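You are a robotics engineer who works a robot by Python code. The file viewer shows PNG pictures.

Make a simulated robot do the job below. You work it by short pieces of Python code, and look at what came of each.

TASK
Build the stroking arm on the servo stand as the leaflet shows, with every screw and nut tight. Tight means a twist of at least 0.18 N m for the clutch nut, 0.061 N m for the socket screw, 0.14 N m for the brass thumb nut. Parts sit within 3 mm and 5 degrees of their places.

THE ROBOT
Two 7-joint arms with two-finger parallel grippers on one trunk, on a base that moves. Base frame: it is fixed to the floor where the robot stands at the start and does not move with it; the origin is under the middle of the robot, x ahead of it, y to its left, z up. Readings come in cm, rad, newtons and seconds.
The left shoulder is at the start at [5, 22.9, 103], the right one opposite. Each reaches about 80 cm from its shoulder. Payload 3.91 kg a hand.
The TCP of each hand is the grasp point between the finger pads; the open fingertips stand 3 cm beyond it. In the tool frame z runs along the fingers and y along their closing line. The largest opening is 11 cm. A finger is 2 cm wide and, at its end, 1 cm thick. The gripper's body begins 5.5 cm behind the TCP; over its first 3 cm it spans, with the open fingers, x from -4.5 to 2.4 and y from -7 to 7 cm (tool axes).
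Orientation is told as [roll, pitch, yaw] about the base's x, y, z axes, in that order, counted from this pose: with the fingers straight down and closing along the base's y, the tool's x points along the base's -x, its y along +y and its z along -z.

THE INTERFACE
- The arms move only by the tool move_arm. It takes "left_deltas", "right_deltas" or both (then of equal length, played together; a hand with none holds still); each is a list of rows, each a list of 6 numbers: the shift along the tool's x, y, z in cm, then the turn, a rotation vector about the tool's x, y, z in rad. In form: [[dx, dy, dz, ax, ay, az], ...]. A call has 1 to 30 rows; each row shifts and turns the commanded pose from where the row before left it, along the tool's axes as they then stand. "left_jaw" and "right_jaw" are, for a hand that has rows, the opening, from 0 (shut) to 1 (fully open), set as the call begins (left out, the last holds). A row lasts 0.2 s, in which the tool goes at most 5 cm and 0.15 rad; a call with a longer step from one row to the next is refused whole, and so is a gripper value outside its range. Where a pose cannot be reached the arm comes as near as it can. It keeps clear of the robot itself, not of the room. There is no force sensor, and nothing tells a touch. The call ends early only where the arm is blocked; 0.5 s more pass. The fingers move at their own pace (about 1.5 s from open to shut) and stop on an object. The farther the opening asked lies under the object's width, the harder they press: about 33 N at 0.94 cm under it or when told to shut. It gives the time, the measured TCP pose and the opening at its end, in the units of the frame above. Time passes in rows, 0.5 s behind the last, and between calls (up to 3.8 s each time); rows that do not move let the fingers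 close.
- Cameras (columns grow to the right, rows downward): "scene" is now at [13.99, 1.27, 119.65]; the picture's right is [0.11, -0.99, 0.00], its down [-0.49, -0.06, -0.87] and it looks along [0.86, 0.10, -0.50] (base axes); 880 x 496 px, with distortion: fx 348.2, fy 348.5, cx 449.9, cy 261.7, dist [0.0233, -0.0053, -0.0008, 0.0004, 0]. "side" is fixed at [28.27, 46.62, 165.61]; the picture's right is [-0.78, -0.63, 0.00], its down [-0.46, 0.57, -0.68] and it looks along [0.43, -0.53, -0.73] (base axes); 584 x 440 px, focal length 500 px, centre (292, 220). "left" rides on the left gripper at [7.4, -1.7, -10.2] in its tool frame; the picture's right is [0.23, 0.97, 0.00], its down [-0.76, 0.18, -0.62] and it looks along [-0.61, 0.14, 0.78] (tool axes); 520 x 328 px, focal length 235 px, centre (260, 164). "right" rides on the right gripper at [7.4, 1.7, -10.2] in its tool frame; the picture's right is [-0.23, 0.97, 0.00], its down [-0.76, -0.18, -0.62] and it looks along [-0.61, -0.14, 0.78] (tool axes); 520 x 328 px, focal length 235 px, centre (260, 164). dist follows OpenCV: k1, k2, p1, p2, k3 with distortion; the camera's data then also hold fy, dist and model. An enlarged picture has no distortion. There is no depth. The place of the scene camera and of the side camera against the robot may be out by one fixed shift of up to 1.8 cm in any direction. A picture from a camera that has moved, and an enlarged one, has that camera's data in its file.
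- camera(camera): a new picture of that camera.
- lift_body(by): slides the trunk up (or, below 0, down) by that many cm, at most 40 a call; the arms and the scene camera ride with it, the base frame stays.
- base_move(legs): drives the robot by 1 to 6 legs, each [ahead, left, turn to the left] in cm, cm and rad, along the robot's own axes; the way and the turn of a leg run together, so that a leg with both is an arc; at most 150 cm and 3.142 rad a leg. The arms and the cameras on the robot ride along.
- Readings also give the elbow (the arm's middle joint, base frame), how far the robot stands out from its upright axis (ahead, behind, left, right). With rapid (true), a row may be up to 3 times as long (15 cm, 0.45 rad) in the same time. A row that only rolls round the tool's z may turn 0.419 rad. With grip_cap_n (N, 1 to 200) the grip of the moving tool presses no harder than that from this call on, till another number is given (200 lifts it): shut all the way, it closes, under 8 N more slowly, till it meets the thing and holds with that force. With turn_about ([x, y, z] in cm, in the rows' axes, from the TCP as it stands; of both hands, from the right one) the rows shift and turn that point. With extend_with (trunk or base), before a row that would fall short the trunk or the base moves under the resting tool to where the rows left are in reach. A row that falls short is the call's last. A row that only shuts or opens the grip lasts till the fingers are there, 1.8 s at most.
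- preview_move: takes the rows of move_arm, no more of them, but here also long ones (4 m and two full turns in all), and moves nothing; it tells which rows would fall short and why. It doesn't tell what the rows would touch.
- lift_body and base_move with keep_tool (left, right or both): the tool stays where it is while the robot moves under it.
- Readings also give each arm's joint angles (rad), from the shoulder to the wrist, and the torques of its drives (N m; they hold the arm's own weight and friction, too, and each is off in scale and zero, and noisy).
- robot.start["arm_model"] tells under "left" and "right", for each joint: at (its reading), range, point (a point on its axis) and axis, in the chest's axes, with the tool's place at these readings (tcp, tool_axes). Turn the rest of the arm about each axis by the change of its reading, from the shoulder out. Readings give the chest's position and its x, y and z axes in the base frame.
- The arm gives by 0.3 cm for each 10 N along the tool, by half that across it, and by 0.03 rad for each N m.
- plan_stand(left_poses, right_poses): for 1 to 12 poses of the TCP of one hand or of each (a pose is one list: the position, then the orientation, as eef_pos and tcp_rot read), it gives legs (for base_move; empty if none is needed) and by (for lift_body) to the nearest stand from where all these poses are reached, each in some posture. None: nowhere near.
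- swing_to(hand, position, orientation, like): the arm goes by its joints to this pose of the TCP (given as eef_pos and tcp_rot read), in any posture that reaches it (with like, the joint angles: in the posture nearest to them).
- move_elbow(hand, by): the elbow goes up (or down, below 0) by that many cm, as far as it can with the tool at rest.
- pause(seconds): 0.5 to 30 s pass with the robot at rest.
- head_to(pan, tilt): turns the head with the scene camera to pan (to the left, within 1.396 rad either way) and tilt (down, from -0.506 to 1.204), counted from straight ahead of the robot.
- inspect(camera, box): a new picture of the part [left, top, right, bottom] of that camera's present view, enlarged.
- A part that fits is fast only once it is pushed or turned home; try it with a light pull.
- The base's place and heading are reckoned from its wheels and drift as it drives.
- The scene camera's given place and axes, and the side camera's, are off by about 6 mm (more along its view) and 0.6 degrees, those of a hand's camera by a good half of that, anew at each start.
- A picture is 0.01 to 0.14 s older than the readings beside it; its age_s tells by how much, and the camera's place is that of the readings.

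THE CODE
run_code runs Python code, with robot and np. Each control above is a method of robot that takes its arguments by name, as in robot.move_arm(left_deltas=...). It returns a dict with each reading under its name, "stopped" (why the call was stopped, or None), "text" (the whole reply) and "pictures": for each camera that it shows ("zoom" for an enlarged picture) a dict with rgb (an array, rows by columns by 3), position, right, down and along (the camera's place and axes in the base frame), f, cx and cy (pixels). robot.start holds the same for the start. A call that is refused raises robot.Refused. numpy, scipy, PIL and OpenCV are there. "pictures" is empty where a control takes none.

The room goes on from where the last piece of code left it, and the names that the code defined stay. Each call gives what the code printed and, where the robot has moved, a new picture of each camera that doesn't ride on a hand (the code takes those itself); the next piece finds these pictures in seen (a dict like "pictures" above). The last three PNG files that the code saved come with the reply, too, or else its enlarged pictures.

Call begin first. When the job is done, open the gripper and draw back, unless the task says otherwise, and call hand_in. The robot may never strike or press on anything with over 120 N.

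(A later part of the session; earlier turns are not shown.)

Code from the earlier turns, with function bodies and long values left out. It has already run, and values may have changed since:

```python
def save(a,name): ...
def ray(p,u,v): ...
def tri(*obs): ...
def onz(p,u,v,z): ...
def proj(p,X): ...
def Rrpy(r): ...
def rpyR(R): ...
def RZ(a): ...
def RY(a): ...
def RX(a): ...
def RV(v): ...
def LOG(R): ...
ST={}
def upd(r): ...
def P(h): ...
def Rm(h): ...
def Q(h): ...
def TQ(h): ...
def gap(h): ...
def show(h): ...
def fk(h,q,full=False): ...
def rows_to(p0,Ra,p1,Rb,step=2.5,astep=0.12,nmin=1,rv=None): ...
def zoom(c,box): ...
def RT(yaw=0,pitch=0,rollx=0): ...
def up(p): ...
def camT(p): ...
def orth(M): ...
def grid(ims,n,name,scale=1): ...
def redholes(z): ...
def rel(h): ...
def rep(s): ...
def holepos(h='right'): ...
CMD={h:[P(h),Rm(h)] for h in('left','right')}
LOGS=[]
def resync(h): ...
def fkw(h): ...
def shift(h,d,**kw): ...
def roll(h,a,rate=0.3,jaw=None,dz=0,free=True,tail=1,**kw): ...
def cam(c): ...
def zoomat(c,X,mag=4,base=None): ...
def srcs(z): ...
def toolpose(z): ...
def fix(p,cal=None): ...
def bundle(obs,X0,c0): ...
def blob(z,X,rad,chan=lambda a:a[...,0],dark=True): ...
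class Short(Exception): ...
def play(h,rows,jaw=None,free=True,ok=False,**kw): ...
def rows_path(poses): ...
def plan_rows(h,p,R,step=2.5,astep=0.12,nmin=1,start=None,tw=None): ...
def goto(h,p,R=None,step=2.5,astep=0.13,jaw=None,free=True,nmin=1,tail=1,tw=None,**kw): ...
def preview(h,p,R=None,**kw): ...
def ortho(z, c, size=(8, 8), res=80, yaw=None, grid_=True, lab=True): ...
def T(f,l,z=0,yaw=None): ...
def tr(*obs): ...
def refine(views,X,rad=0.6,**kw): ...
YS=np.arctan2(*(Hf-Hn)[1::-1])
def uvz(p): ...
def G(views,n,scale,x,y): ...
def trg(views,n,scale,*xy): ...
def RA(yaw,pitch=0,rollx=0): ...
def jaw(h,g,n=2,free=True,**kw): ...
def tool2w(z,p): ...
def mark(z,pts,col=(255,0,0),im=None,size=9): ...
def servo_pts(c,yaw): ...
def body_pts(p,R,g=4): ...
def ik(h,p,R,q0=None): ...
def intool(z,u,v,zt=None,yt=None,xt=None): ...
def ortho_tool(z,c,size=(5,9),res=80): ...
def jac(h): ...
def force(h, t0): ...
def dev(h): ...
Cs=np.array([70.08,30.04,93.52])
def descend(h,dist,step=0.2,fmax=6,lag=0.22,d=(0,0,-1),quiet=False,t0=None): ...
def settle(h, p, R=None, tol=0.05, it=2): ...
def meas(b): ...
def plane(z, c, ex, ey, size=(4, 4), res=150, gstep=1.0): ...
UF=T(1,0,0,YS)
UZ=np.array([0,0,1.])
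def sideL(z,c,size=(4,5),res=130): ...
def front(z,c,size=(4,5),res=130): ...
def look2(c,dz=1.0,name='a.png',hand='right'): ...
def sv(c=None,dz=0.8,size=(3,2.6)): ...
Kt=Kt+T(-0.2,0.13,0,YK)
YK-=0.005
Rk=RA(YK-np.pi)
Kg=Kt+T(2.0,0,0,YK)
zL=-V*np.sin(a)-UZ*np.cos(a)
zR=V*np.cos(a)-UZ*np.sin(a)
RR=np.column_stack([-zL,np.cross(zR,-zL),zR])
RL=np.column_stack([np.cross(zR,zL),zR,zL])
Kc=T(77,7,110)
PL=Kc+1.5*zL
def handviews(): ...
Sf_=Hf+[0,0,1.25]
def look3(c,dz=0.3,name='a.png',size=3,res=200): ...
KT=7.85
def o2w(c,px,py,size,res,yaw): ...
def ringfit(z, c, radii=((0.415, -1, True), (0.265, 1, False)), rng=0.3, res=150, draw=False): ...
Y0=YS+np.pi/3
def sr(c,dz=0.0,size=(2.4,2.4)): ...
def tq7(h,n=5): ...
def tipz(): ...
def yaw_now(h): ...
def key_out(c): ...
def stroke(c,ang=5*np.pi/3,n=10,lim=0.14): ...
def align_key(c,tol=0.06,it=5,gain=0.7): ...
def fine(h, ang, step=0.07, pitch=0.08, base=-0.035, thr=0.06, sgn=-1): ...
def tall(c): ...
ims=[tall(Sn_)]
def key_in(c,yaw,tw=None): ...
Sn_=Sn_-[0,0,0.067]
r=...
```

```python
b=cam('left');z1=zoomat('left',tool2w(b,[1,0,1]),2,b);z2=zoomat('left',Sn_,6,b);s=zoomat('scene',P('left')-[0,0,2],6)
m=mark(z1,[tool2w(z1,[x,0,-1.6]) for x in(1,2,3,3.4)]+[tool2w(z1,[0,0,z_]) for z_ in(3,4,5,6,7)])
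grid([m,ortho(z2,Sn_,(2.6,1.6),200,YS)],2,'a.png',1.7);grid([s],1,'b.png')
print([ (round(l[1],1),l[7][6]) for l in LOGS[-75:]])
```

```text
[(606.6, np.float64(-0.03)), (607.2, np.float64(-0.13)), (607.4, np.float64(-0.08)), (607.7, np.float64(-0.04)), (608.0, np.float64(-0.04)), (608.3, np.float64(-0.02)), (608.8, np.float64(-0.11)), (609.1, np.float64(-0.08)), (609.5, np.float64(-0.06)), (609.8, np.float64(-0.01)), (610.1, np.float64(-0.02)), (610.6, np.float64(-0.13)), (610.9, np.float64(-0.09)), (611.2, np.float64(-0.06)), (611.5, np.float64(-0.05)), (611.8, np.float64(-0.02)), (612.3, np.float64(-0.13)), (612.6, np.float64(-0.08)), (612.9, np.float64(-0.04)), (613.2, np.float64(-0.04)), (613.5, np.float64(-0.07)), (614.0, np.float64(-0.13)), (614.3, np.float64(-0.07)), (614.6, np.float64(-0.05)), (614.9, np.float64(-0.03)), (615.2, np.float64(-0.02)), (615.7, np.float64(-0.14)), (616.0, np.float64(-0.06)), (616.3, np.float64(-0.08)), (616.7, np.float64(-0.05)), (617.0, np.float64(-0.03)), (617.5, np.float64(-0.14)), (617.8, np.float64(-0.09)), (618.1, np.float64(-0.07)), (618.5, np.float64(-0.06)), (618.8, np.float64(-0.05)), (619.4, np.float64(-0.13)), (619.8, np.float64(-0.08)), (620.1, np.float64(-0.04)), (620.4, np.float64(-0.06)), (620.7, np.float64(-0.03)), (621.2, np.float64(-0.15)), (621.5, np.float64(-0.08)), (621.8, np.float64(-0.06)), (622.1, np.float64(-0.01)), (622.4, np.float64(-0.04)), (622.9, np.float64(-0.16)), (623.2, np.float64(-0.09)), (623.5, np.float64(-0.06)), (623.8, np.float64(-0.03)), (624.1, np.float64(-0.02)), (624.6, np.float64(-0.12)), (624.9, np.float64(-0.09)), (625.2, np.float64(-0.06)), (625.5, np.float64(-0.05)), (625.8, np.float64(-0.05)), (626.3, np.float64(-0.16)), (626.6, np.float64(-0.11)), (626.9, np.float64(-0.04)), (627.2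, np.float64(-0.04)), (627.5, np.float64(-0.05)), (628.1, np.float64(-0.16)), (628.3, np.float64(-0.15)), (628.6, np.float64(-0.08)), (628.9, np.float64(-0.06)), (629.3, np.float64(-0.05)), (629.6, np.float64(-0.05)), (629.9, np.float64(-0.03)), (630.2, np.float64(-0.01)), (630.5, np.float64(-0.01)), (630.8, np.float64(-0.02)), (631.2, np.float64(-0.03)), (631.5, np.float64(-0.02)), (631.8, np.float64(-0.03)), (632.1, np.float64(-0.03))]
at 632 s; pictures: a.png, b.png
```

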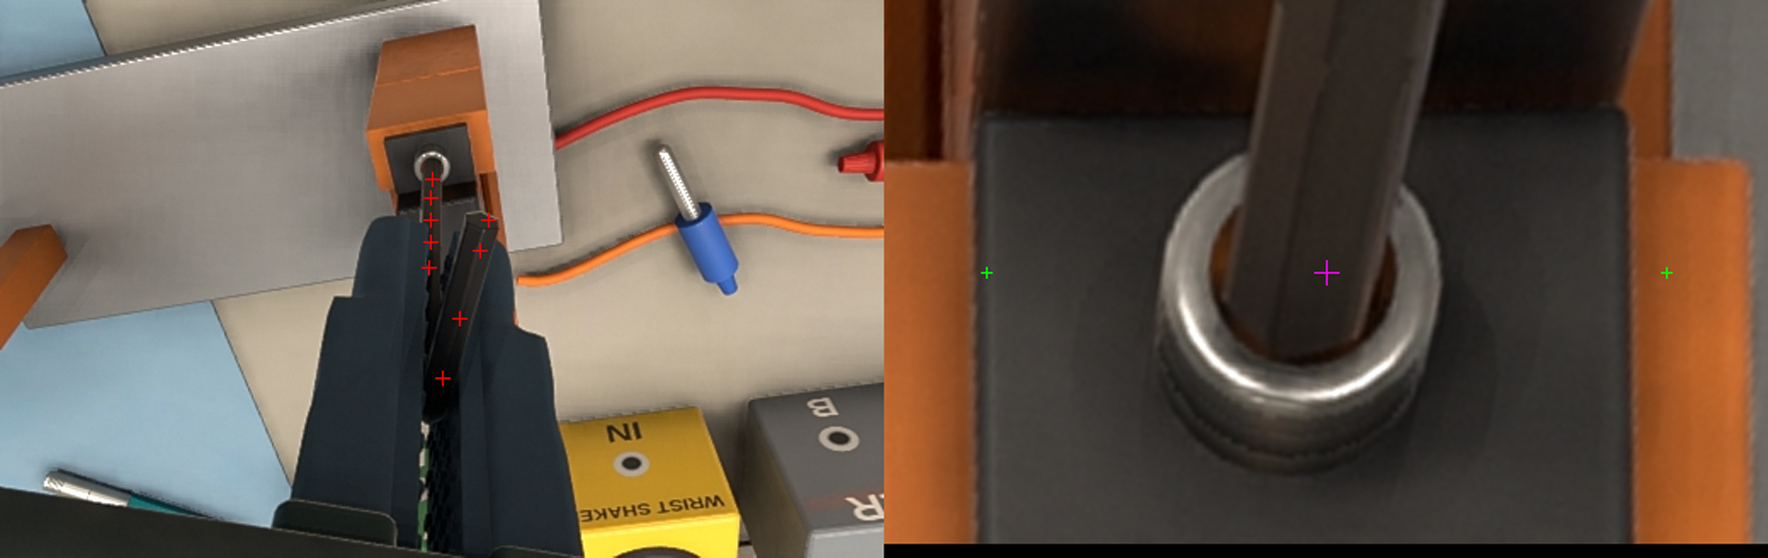

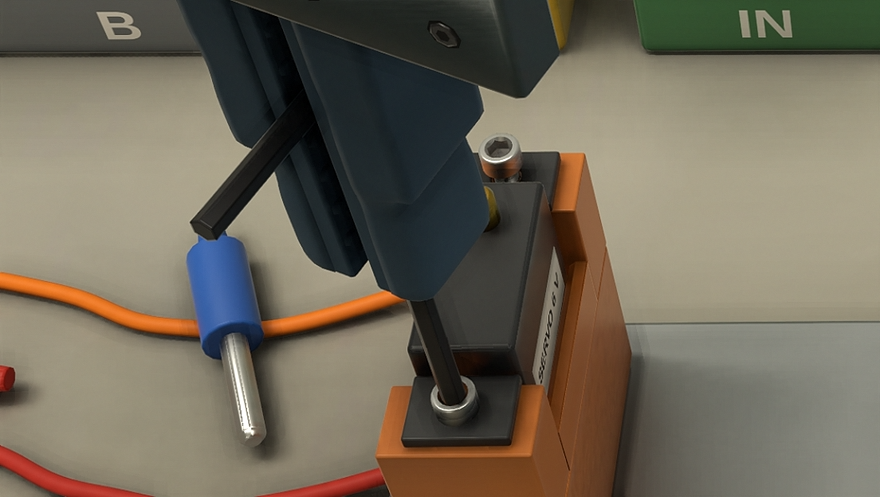

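```python
L=[l for l in LOGS if l[0]=='left' and l[1]>560]
prev=None;out=[]
for l in L:
    y=rpyR(l[5])[2]
    if prev is not None and abs(y-prev)>0.01: out.append((round(float(l[1]),1),round(float(l[6][6]),3),float(l[7][6])))
    prev=y
print(out)
print([(float(l[6][6]),float(l[7][6])) for l in L[-30:]])
```

```text
[(560.6, -1.517, -0.06), (561.1, -1.583, -0.05), (561.7, -1.655, -0.03), (562.2, -1.733, -0.05), (562.7, -1.799, -0.06), (563.4, -1.873, -0.04), (563.9, -1.937, -0.05), (564.5, -2.011, -0.04), (564.9, -2.077, -0.05), (565.5, -2.149, -0.04), (565.9, -2.213, -0.05), (566.4, -2.283, -0.05), (567.2, -2.363, -0.06), (567.7, -2.424, -0.06), (568.4, -2.505, -0.05), (568.8, -2.567, -0.04), (569.4, -2.641, -0.05), (572.8, -2.618, 0.04), (577.6, 2.569, -0.06), (583.7, 2.546, -0.07), (584.2, 2.492, -0.08), (586.1, 2.445, -0.08), (587.7, 2.398, -0.07), (588.3, 2.349, -0.09), (590.1, 2.295, -0.07), (590.6, 2.246, -0.08), (592.4, 2.199, -0.09), (594.1, 2.149, -0.07), (594.6, 2.101, -0.07), (595.0, 2.053, -0.08), (596.8, 2.002, -0.11), (598.5, 1.955, -0.11), (600.3, 1.906, -0.11), (602.1, 1.855, -0.1), (603.7, 1.805, -0.11), (605.4, 1.763, -0.11), (607.2, 1.71, -0.13), (608.8, 1.66, -0.11), (610.6, 1.614, -0.13), (612.3, 1.555, -0.13), (614.0, 1.51, -0.13), (615.7, 1.466, -0.14), (617.5, 1.415, -0.14), (619.4, 1.365, -0.13), (621.2, 1.314, -0.15), (622.9, 1.269, -0.16), (624.6, 1.215, -0.12), (626.3, 1.171, -0.16), (628.1, 1.112, -0.16)]
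[(1.312, -0.04), (1.269, -0.16), (1.265, -0.09), (1.265, -0.06), (1.265, -0.03), (1.265, -0.02), (1.215, -0.12), (1.215, -0.09), (1.213, -0.06), (1.213, -0.05), (1.213, -0.05), (1.171, -0.16), (1.168, -0.11), (1.166, -0.04), (1.166, -0.04), (1.166, -0.05), (1.112, -0.16), (1.112, -0.15), (1.11, -0.08), (1.11, -0.06), (1.11, -0.05), (1.11, -0.05), (1.11, -0.03), (1.11, -0.01), (1.11, -0.01), (1.11, -0.02), (1.11, -0.03), (1.11, -0.02), (1.11, -0.03), (1.11, -0.03)]
at 632 s; pictures: none, as the robot has not moved
```

```python
key_out(Sn_);shift('left',[0,0,2.5])
goto('left',Sf_+[0,0,KT+2.5],RA(YS+0.5),tail=2)
zs,zo,s=look3(Sf_,0.5)
X,sc_,im=ringfit(zo,Sf_);print(RZ(-YS)@(X-Sf_),sc_);show('left')
grid([ortho(zo,X,(1.2,1.2),600,YS,grid_=False)],1,'b.png')
```

```text
tool [ 0.038 -0.103  2.614]
[ 0.018 -0.016  0.   ] 6.205077353346789
left p [ 72.88  30.39 105.26] rpy [-0.002 -0.002  0.641] gap 0.32 q [ 1.887  0.574 -1.635  1.925  1.857 -1.578  1.834] tq [12.36  0.27  6.35 -1.42 -0.04 -0.04 -0.06]
at 637 s; pictures: scene, side, a.png, b.png
```

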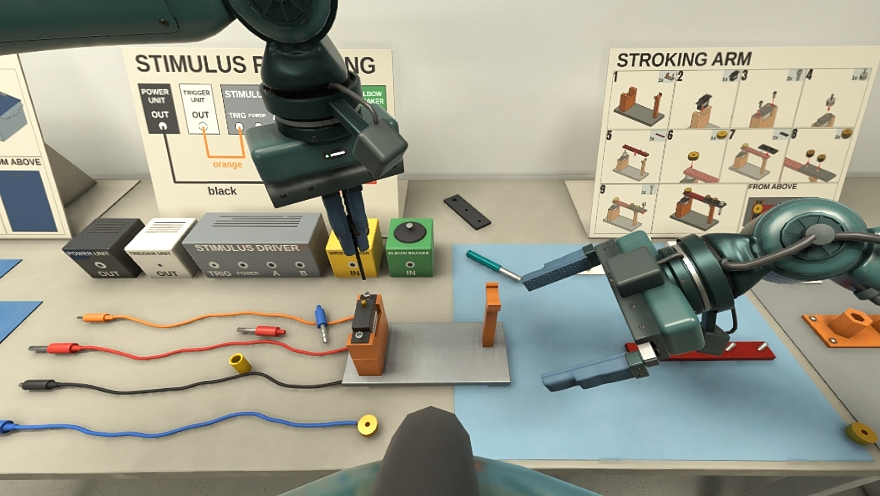

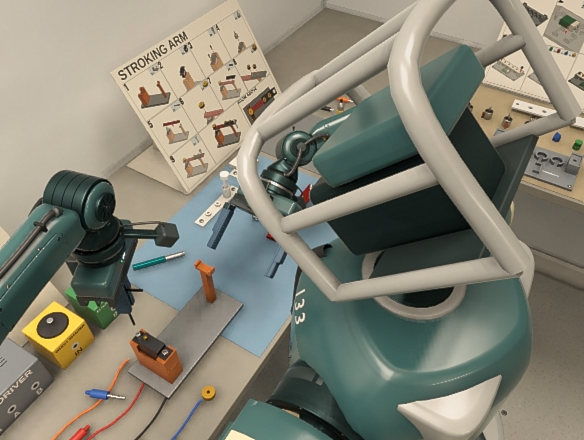

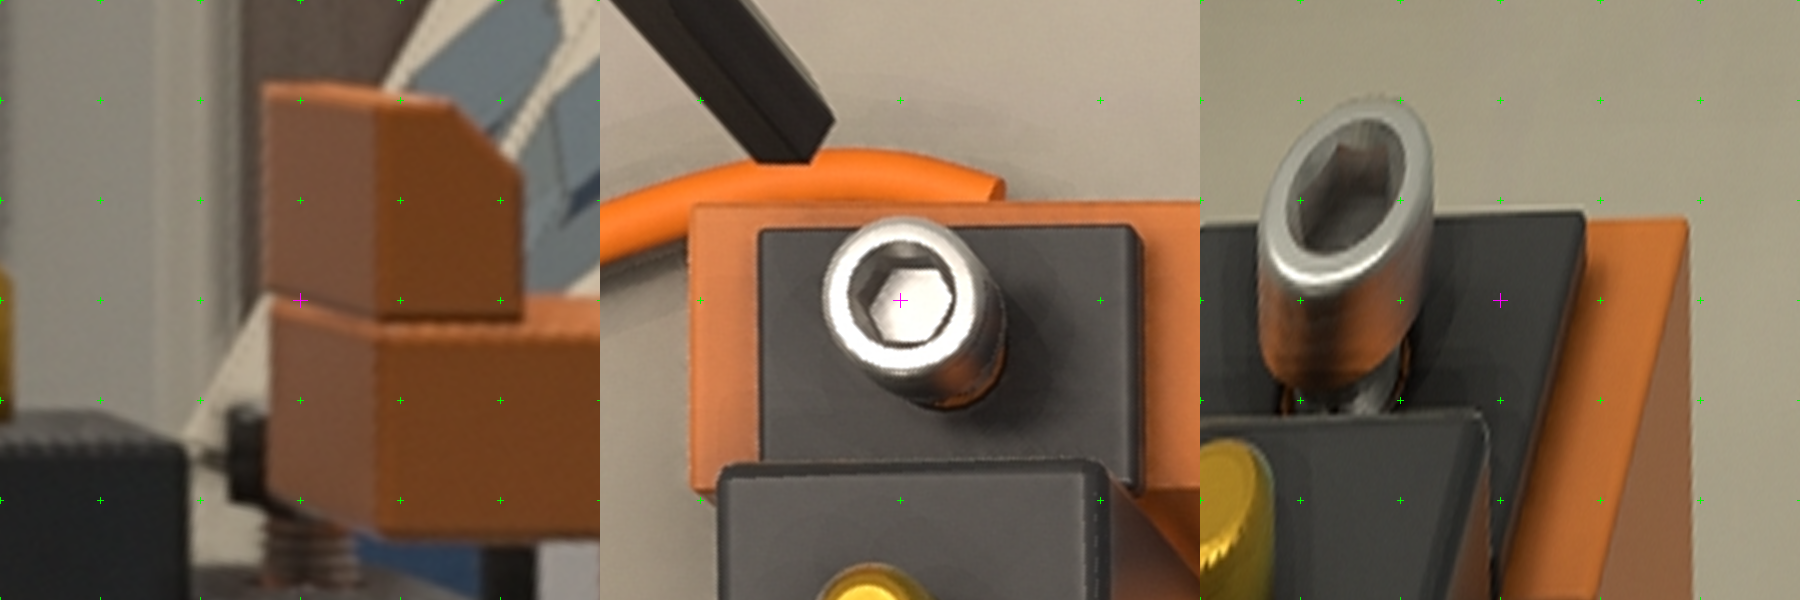

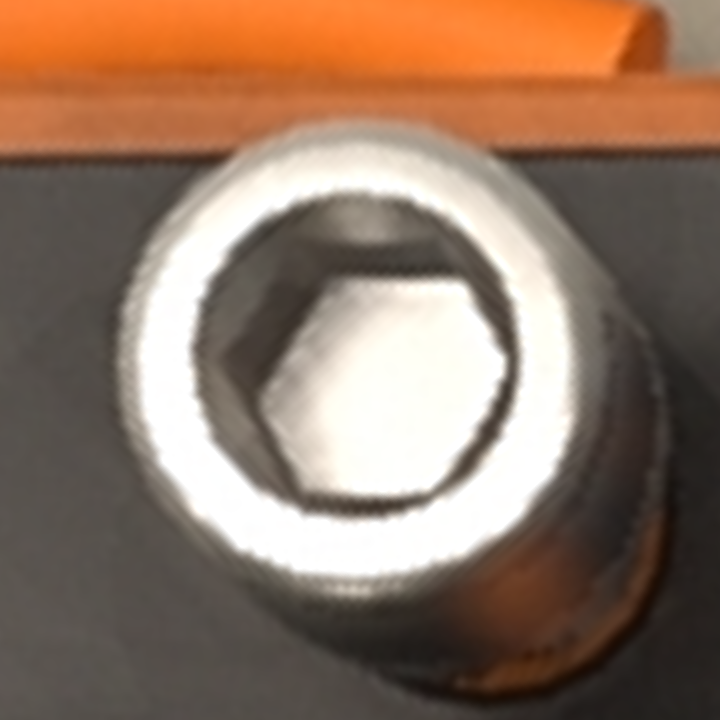

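```python
shift('right',T(0,-4,2));shift('right',T(13,0,0));shift('right',T(0,3,-2))
ims=[]
ok=key_in(Sf_,YS+0.524);ims.append(sr(Sf_,-0.3))
Y1=YS+1.309
if ok:
    stroke(Sf_,4.45,n=8);Sf_=Sf_-[0,0,0.057];ims.append(sr(Sf_,-0.3));show('left')
    key_out(Sf_)
    ok=key_in(Sf_,Y1+0.04,tw=-5*np.pi/3);show('left')
    if ok:
        stroke(Sf_,5*np.pi/3+0.04);Sf_=Sf_-[0,0,0.067];ims.append(sr(Sf_,-0.3))
grid(ims,5,'a.png')
```

```text
tip-head 1 [-0.027 -0.015  0.249] score 4.4
  depth 0.01 F [-0.   0.5  5.1]
  tip-head 1 [0.013 0.042 0.207] score 4.5
  depth 0.28 F [-0.1  0.6  5.1]
  tq7 [np.float64(0.02), np.float64(-0.04), np.float64(-0.04), np.float64(-0.04), np.float64(-0.04), np.float64(-0.04), np.float64(-0.03), np.float64(-0.03)] depth 0.33
left p [ 72.79  30.43 102.17] rpy [0.001 0.004 2.489] gap 0.36 q [ 1.635  0.583 -1.45   1.957  1.681 -1.691 -2.559] tq [10.73  0.78  5.7  -0.34 -0.09 -0.04 -0.03]
  tip-head 1 [-0.009 -0.002  0.222] score 3.9
  depth 0.31 F [-1.6  3.4  4.8]
left p [ 72.82  30.44 102.21] rpy [ 0.    -0.003  1.485] gap 0.36 q [ 1.894  0.569 -1.749  1.951  1.822 -1.475  2.684] tq [10.68 -1.15  5.48 -1.43  0.02  0.64 -0.02]
  tq7 [np.float64(-0.02), np.float64(0.03), np.float64(-0.05), np.float64(-0.02), np.float64(0.0), np.float64(-0.06), np.float64(-0.02), np.float64(-0.03), np.float64(-0.05), np.float64(-0.03)] depth 0.33
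at 680 s; pictures: scene, side, a.png
```

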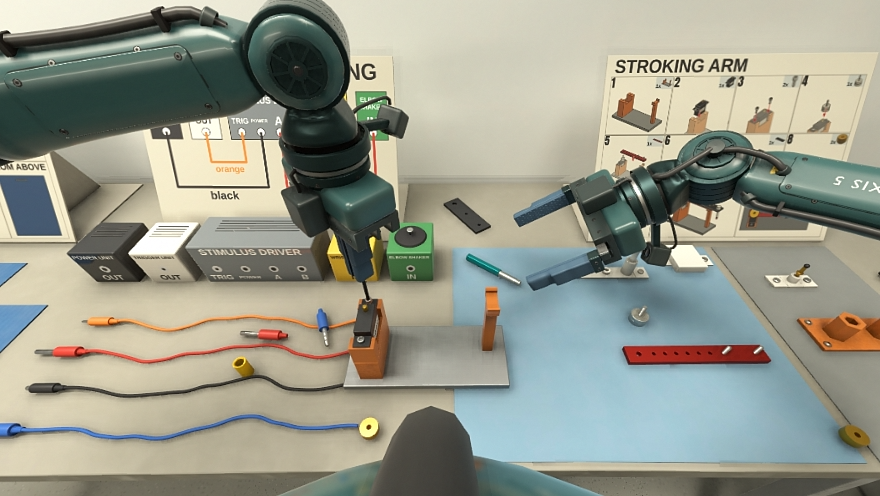

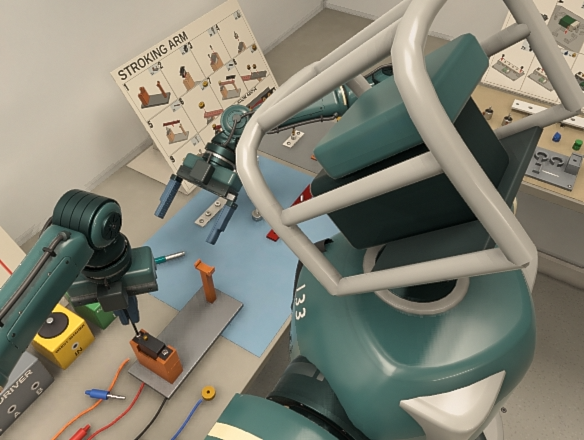

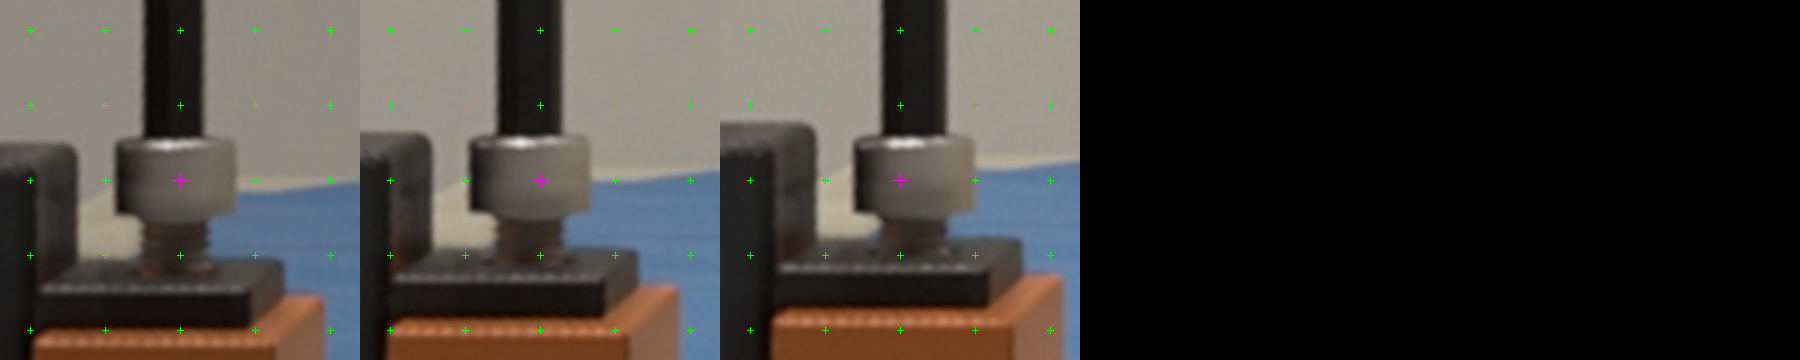

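```python
ims=[]
for k in range(4):
    key_out(Sf_)
    if k==2:
        shift('left',[0,0,1.0],free=False);upd(robot.move_elbow(hand='left',by=-4));resync('left')
        for i in range(3): shift('left',[0,0,0.2*(-1)**i])
    if not key_in(Sf_,Y1+0.04,tw=-5*np.pi/3): print('not in');break
    r=stroke(Sf_,5*np.pi/3+0.04,n=10 if k<3 else 20,lim=0.1)
    if r: print('seat',r);break
    Sf_=Sf_-[0,0,0.067];ims.append(sr(Sf_,-0.3))
grid(ims,5,'a.png');show('left')
```

```text
tip-head 1 [ 0.036 -0.04   0.209] score 3.8
  depth 0.29 F [ 0.4 -0.9  5.2]
  tq7 [np.float64(-0.01), np.float64(-0.01), np.float64(-0.05), np.float64(-0.02), np.float64(-0.05), np.float64(-0.05), np.float64(-0.06), np.float64(-0.02), np.float64(-0.03), np.float64(-0.04)] depth 0.35
  tip-head 2 [0.021 0.008 0.178] score 4.0
  depth 0.30 F [-0.3  0.7  4.7]
  tq7 [np.float64(-0.01), np.float64(-0.08), np.float64(-0.03), np.float64(-0.03), np.float64(-0.02), np.float64(-0.05), np.float64(-0.03), np.float64(-0.06), np.float64(-0.06), np.float64(-0.04)] depth 0.25
  tip-head 1 [ 0.022 -0.011  0.275] score 3.8
  depth 0.29 F [-1.1  1.1  8.1]
  tq7 [np.float64(-0.03), np.float64(-0.03), np.float64(-0.01), np.float64(0.04), np.float64(-0.03), np.float64(-0.05), np.float64(-0.02), np.float64(0.01), np.float64(-0.03), np.float64(-0.04)] depth 0.30
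  tip-head 1 [-0.017 -0.029  0.16 ] score 3.9
  depth 0.19 F [-0.1  0.8  5.1]
  tq7 [np.float64(-0.03), np.float64(-0.04), np.float64(0.03), np.float64(-0.04), np.float64(-0.04), np.float64(-0.03), np.float64(-0.06), np.float64(-0.03), np.float64(-0.03), np.float64(-0.04), np.float64(-0.04), np.float64(-0.04), np.float64(-0.04), np.float64(-0.03), np.float64(-0.04), np.float64(-0.03), np.float64(-0.04), np.float64(-0.03), np.float64(-0.06), np.float64(-0.05)] depth 0.41
left p [ 72.68  30.6  101.81] rpy [-0.003  0.001  2.49 ] gap 0.36 q [ 1.658  0.579 -1.466  1.955  1.693 -1.684 -2.557] tq [10.53  0.26  5.63 -0.28 -0.02 -0.04 -0.05]
at 774 s; pictures: scene, side, a.png
```

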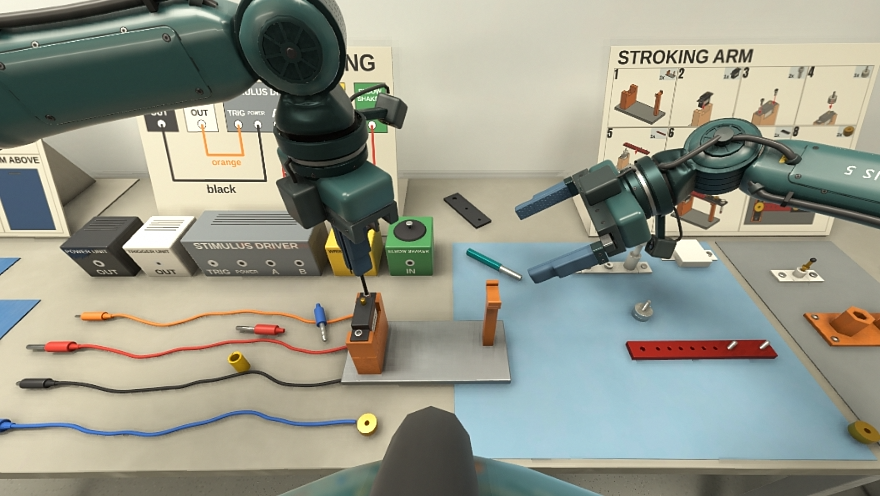

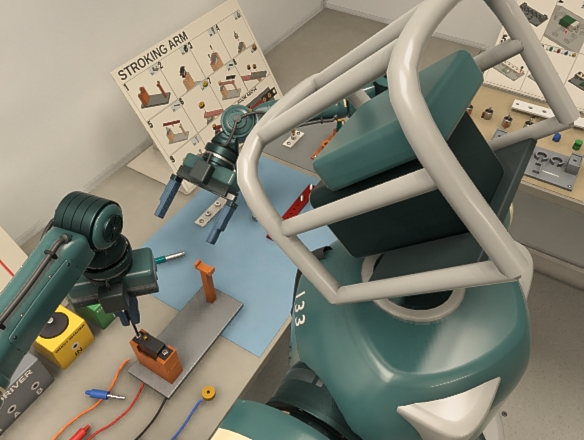

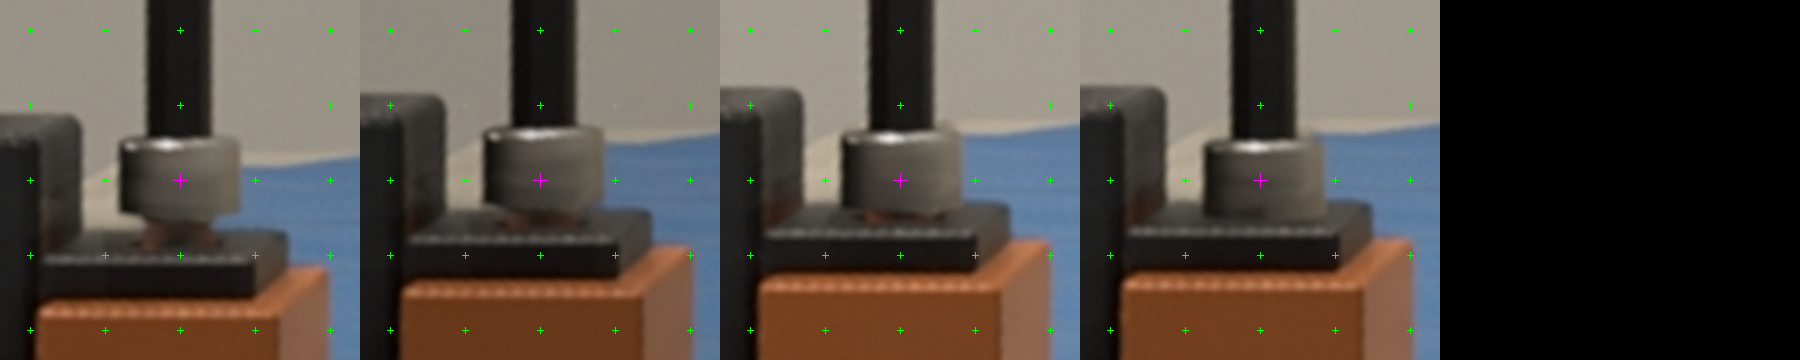

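```python
def tighten(h,target,maxang,step=0.05,pitch=0.08,base=-0.04,sgn=-1,k=3):
    out=[];n=int(round(maxang/step))
    for i in range(n):
        roll(h,step,dz=pitch*step/2/np.pi,free=False);out.append(round(float(sgn*(TQ(h)[6]-base)),2))
        if len(out)>=k and np.mean(out[-k:])>=target or out[-1]>target*1.4:
            print('  net torque',out);return (i+1)*step
    print('  net torque',out);return None
key_out(Sf_)
if key_in(Sf_,Y1+0.04,tw=-5*np.pi/3):
    r=tighten('left',0.11,3.2);print(r)
grid([sr(Sf_,-0.3)],1,'a.png',2);show('left')
```

```text
tip-head 2 [-0.037  0.014  0.172] score 3.9
  depth 0.29 F [-0.5  0.2  4.4]
  net torque [-0.0, 0.02, -0.0, 0.01, 0.01, 0.01, -0.0, 0.02, 0.01, 0.02, 0.01, 0.03, 0.01, 0.02, 0.02, 0.01, -0.08, 0.01, 0.02, 0.02, 0.01, 0.03, 0.03, 0.03, 0.03, 0.02, -0.05, 0.04, 0.05, 0.05, 0.05, 0.07, 0.07, 0.07, 0.09, 0.08, 0.07, 0.05, 0.11, 0.08, 0.09, 0.08, 0.11, 0.11, 0.13]
2.25
left p [ 72.82  30.46 102.  ] rpy [ 0.    -0.003 -0.756] gap 0.34 q [ 1.808  0.583 -1.635  1.95   1.778 -1.557  0.452] tq [10.39  0.05  5.12 -1.49 -0.49 -0.38 -0.17]
at 811 s; pictures: scene, side, a.png
```

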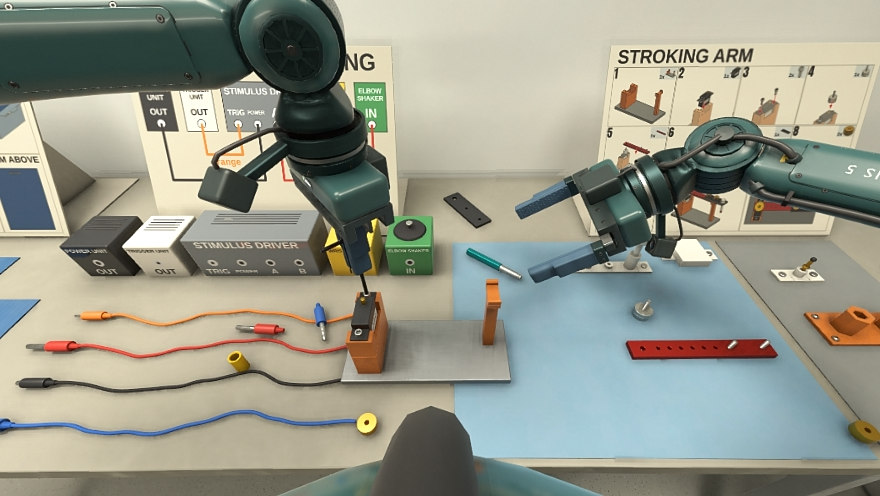

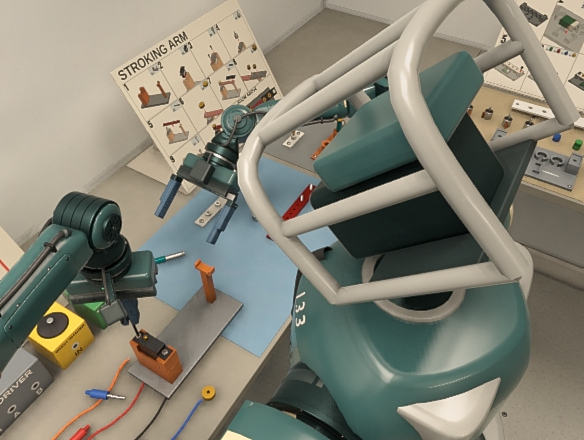

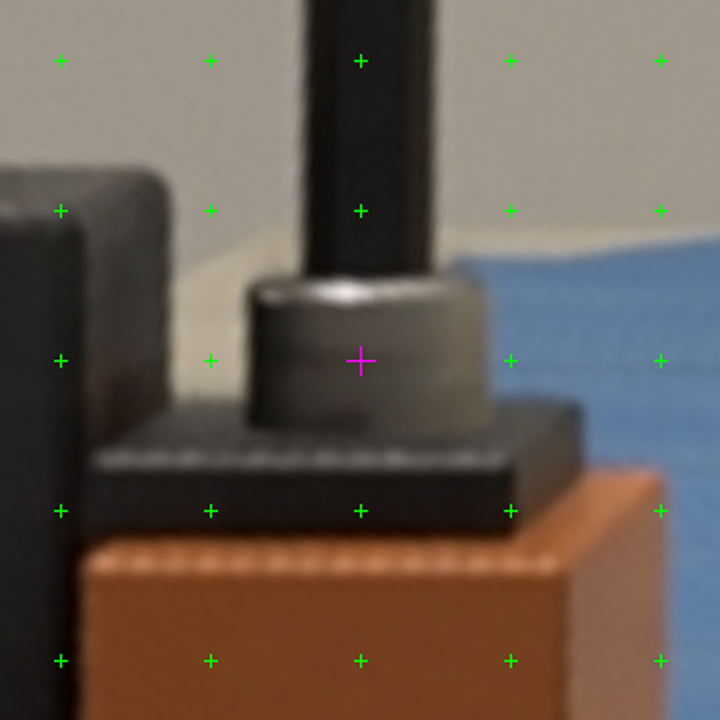

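```python
key_out(Sf_);shift('left',[0,0,2.2])
goto('left',Sn_+[0,0,KT+2.7],RA(-0.271+0.06+np.pi/3))
if key_in(Sn_,-0.271+0.06+np.pi/3):
    r=tighten('left',0.115,0.25,step=0.04,k=2);print(r)
z2=zoomat('left',Sn_,6)
key_out(Sn_);shift('left',[0,0,3])
goto('left',Cs+T(3,0,13,YS),RA(YS))
z=zoomat('left',Cs,2.6)
grid([ortho(z2,Sn_,(2.6,2.6),200,YS),ortho(z,Cs+[0,0,0.8],(5,9),80,YS)],2,'a.png')
```

```text
tip-head 4 [ 0.036 -0.063  0.196] score 4.2
  depth 0.06 F [-1.4  1.1  5.1]
  tip-head 0 [ 0.01  -0.021  0.206] score 4.6
  depth 0.07 F [-1.7 -1.4  5.6]
  tip-head 4 [-0.059  0.038  0.211] score 4.3
  depth 0.26 F [-0.4  1.7  6.8]
  net torque [0.03, 0.09, 0.11, 0.11, 0.13]
0.2
at 842 s; pictures: scene, side, a.png
```

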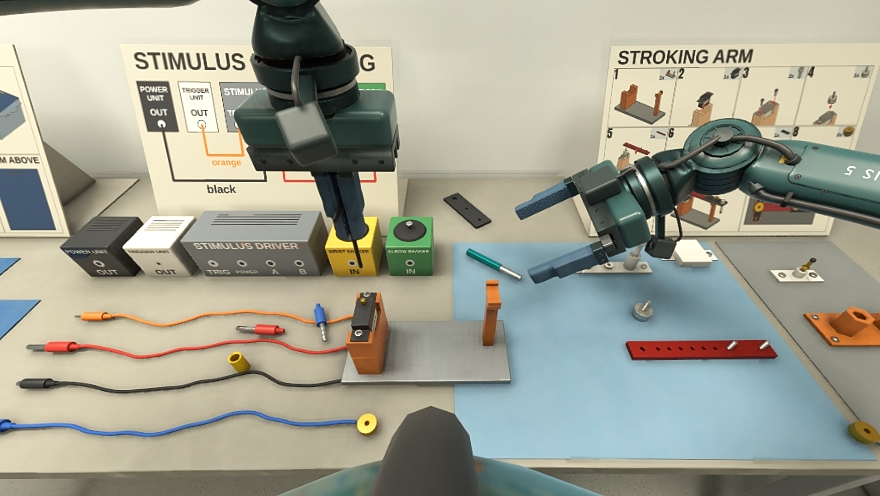

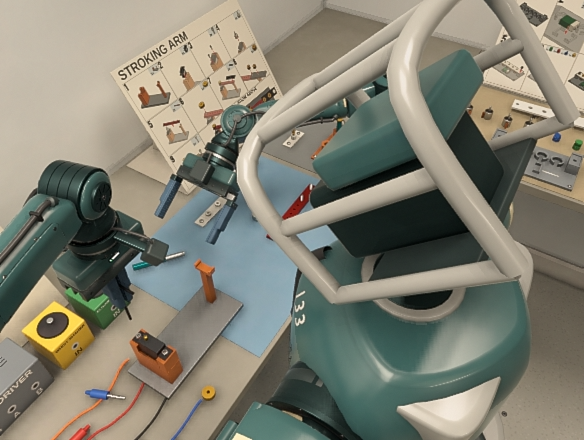

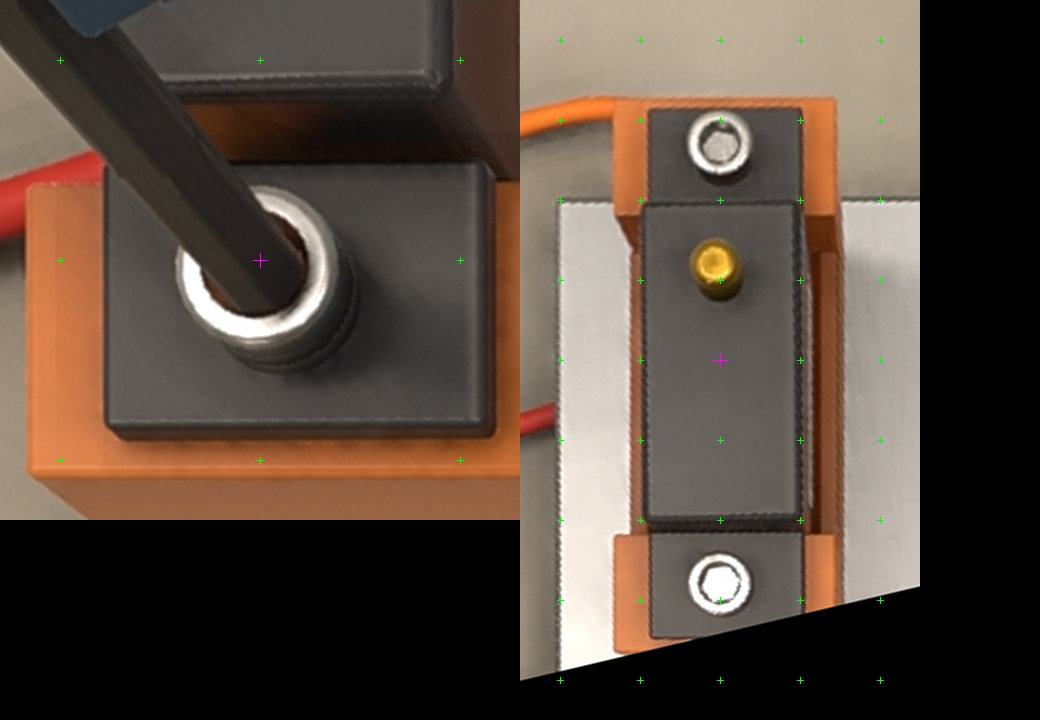

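```python
shift('right',T(-4,-5,9))
goto('right',T(76,-12,108),RT(np.pi/2,0));goto('right',T(76,-12,108),RT(-np.pi/2,0),tw=-np.pi)
PR=PL+5.85*zL-2.33*zR
goto('right',PR-7*zR,RR,jaw=2.6/11);show('right')
goto('left',T(77,18,113),RA(YS));goto('left',PL-2*zL,RL);goto('left',PL,RL,tail=2);show('left')
goto('right',PR-2.5*zR,RR,step=1,tail=2)
zr,zl=handviews()
```

```text
right p [ 76.91   6.59 109.12] rpy [ 0.001  0.971 -1.418] gap 2.66 q [ 1.386  1.171 -1.18   2.007 -0.859  1.089 -0.841] tq [14.04  0.69  4.35  0.67  0.65 -0.64  0.14]
left p [ 75.38  17.52 108.75] rpy [-0.605 -0.003  0.148] gap 0.36 q [ 1.773  0.494 -1.491  1.866  1.906 -1.093  1.368] tq [12.1   0.02  6.81 -1.58  0.11  0.48  0.03]
left in right [5.985 0.055 4.799] [-1.    -0.001 -0.003]
at 858 s; pictures: scene, side, a.png, b.png
```

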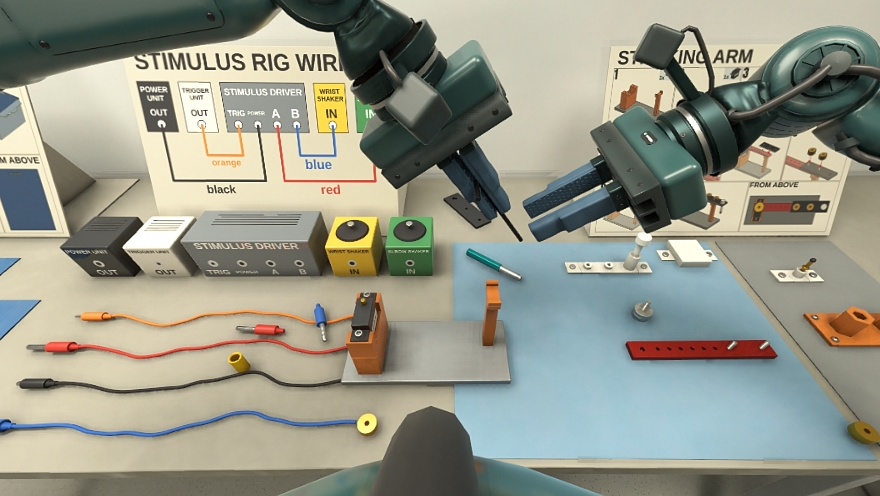

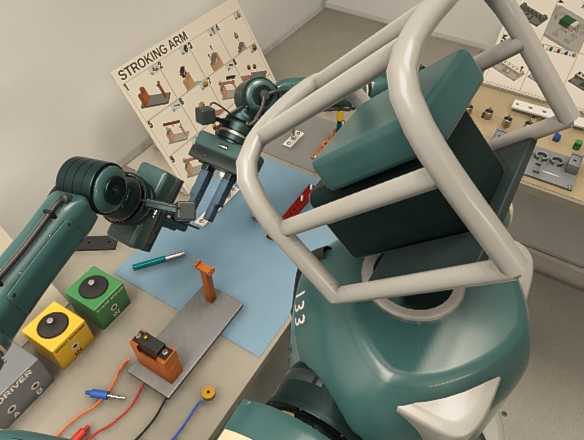

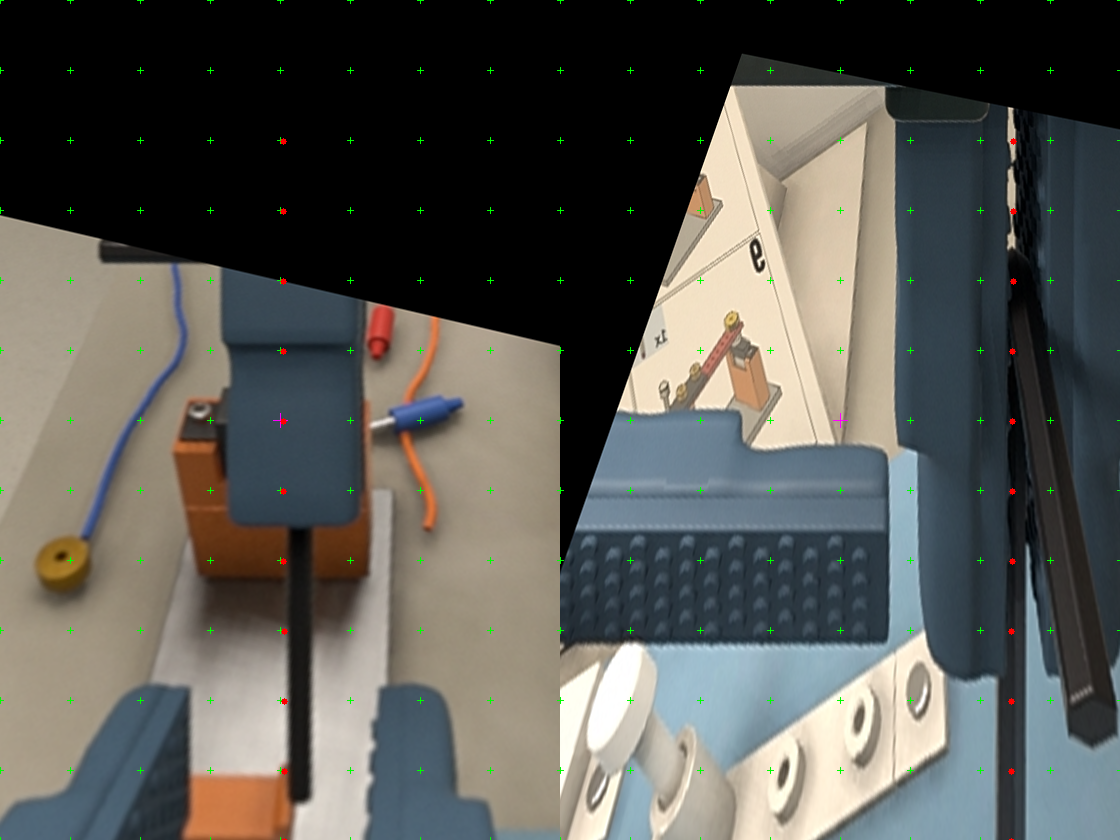

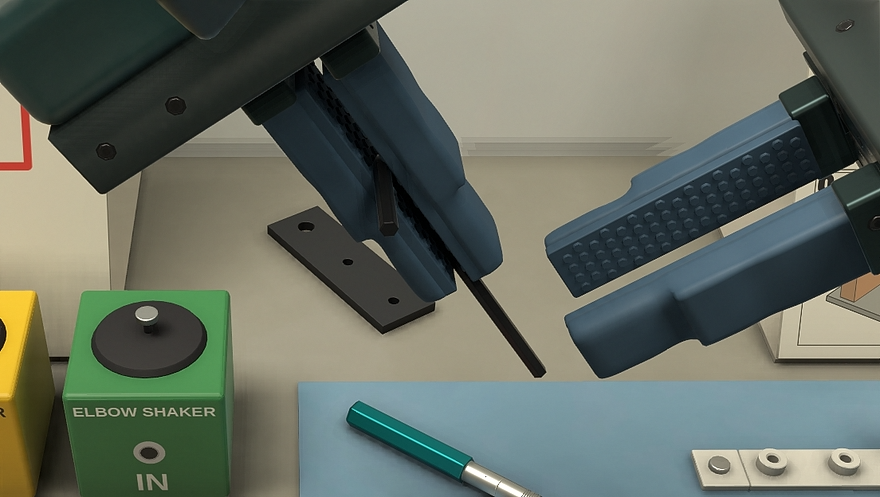

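```python
goto('right',PR+0.1*zL*(-1),RR,step=0.6,tail=2)
print(jaw('right',0,free=False),jaw('right',0,free=False))
print(jaw('left',2.6,free=False))
shift('left',-8*zL,step=1.2)
goto('left',T(76,32,110),RT(0),jaw=1)
b=cam('right');zc=zoomat('right',tool2w(b,[3,0,2.35]),1.5,b);print(gap('right'))
s=zoomat('scene',Kc+3*zL,5)
grid([ortho_tool(zc,[3,0,2.35],(8,10),50),s],2,'a.png')
```

```text
0.33 0.33
2.66
0.33
at 867 s; pictures: scene, side, a.png
```

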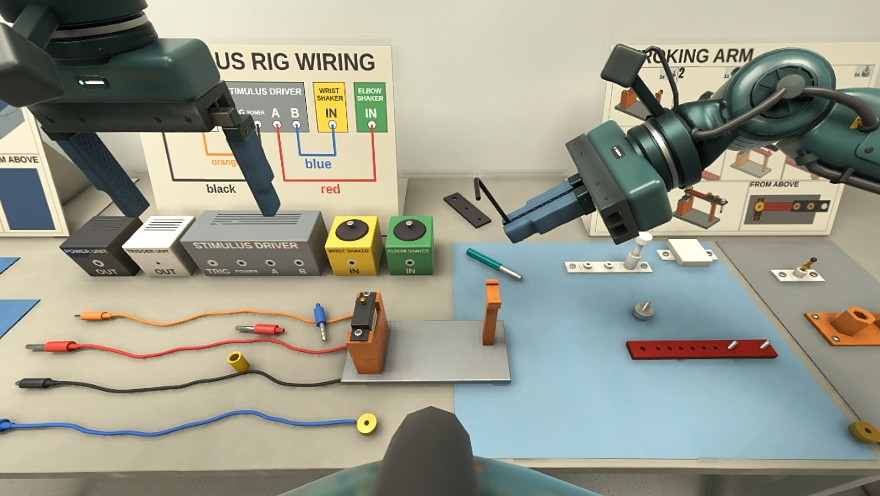

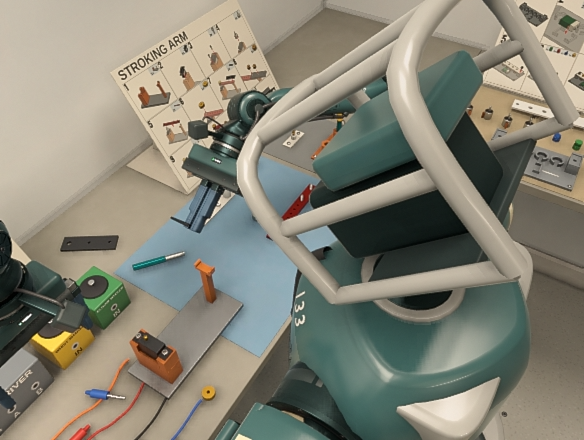

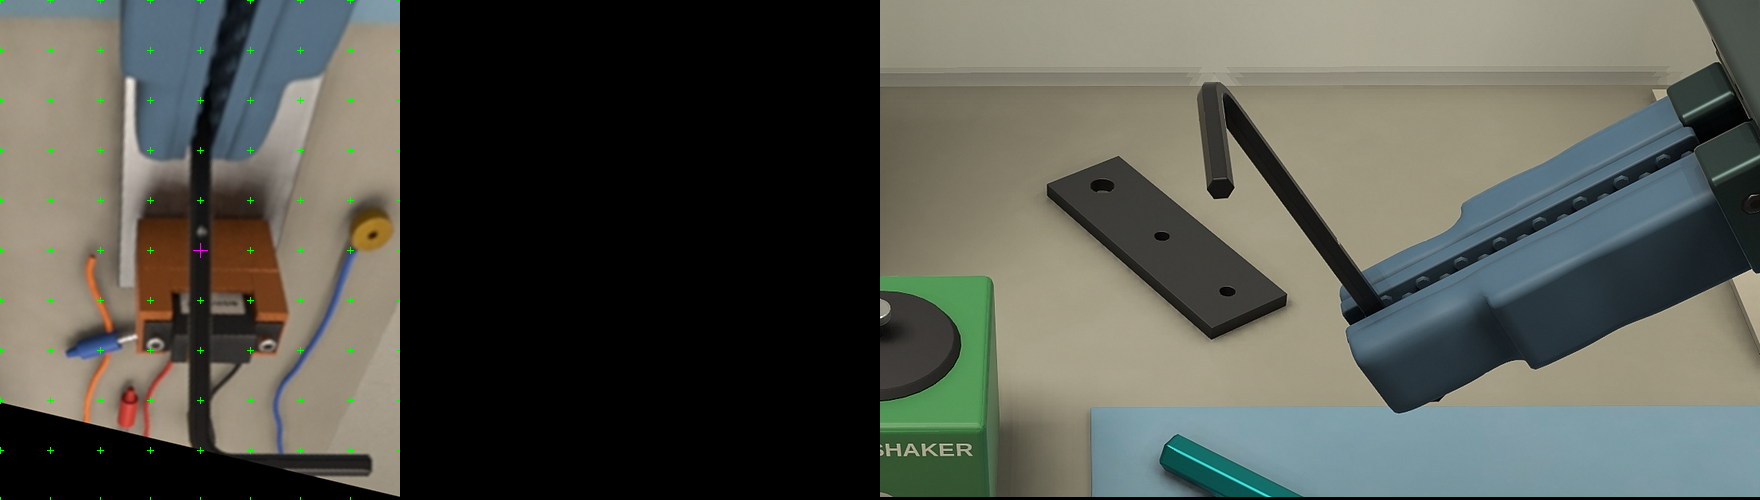

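```python
goto('right',T(80,-16,107),RT(-np.pi/2))
goto('right',T(84,-30,104),Rk)
Pk=Kg+T(0.15,0.3,2.33,YK)
goto('right',Pk+[0,0,4],Rk);goto('right',Pk+[0,0,0.5],Rk,step=0.8,tail=2)
print(descend('right',0.6,0.12,fmax=2.0,lag=0.2))
jaw('right',2.4,free=False)
shift('right',[0,0,2],step=0.6);shift('right',T(-1,0,5))
z=zoomat('right',Kt+T(4.5,0,0,YK),1.9)
grid([ortho(z,Kt+T(5,0,0,YK),(8,12),50,YK),zoomat('scene',Kt+T(5,0,0,YK),7)],2,'a.png')
```

```text
0 cmd z 89.42 dev [-0.01  0.    0.05] F [-0. -0. -0.]
1 cmd z 89.30 dev [ 0.01 -0.18  0.05] F [0.6 1.1 0.3]
2 cmd z 89.18 dev [-0.09 -0.12  0.03] F [ 1.1 -0.3 -2.6]
3 cmd z 89.06 dev [-0.   -0.13  0.09] F [ 0.7  0.1 -0.5]
4 cmd z 88.94 dev [ 0.   -0.18  0.16] F [ 0.9 -0.   0.9]
True
at 881 s; pictures: scene, side, a.png
```

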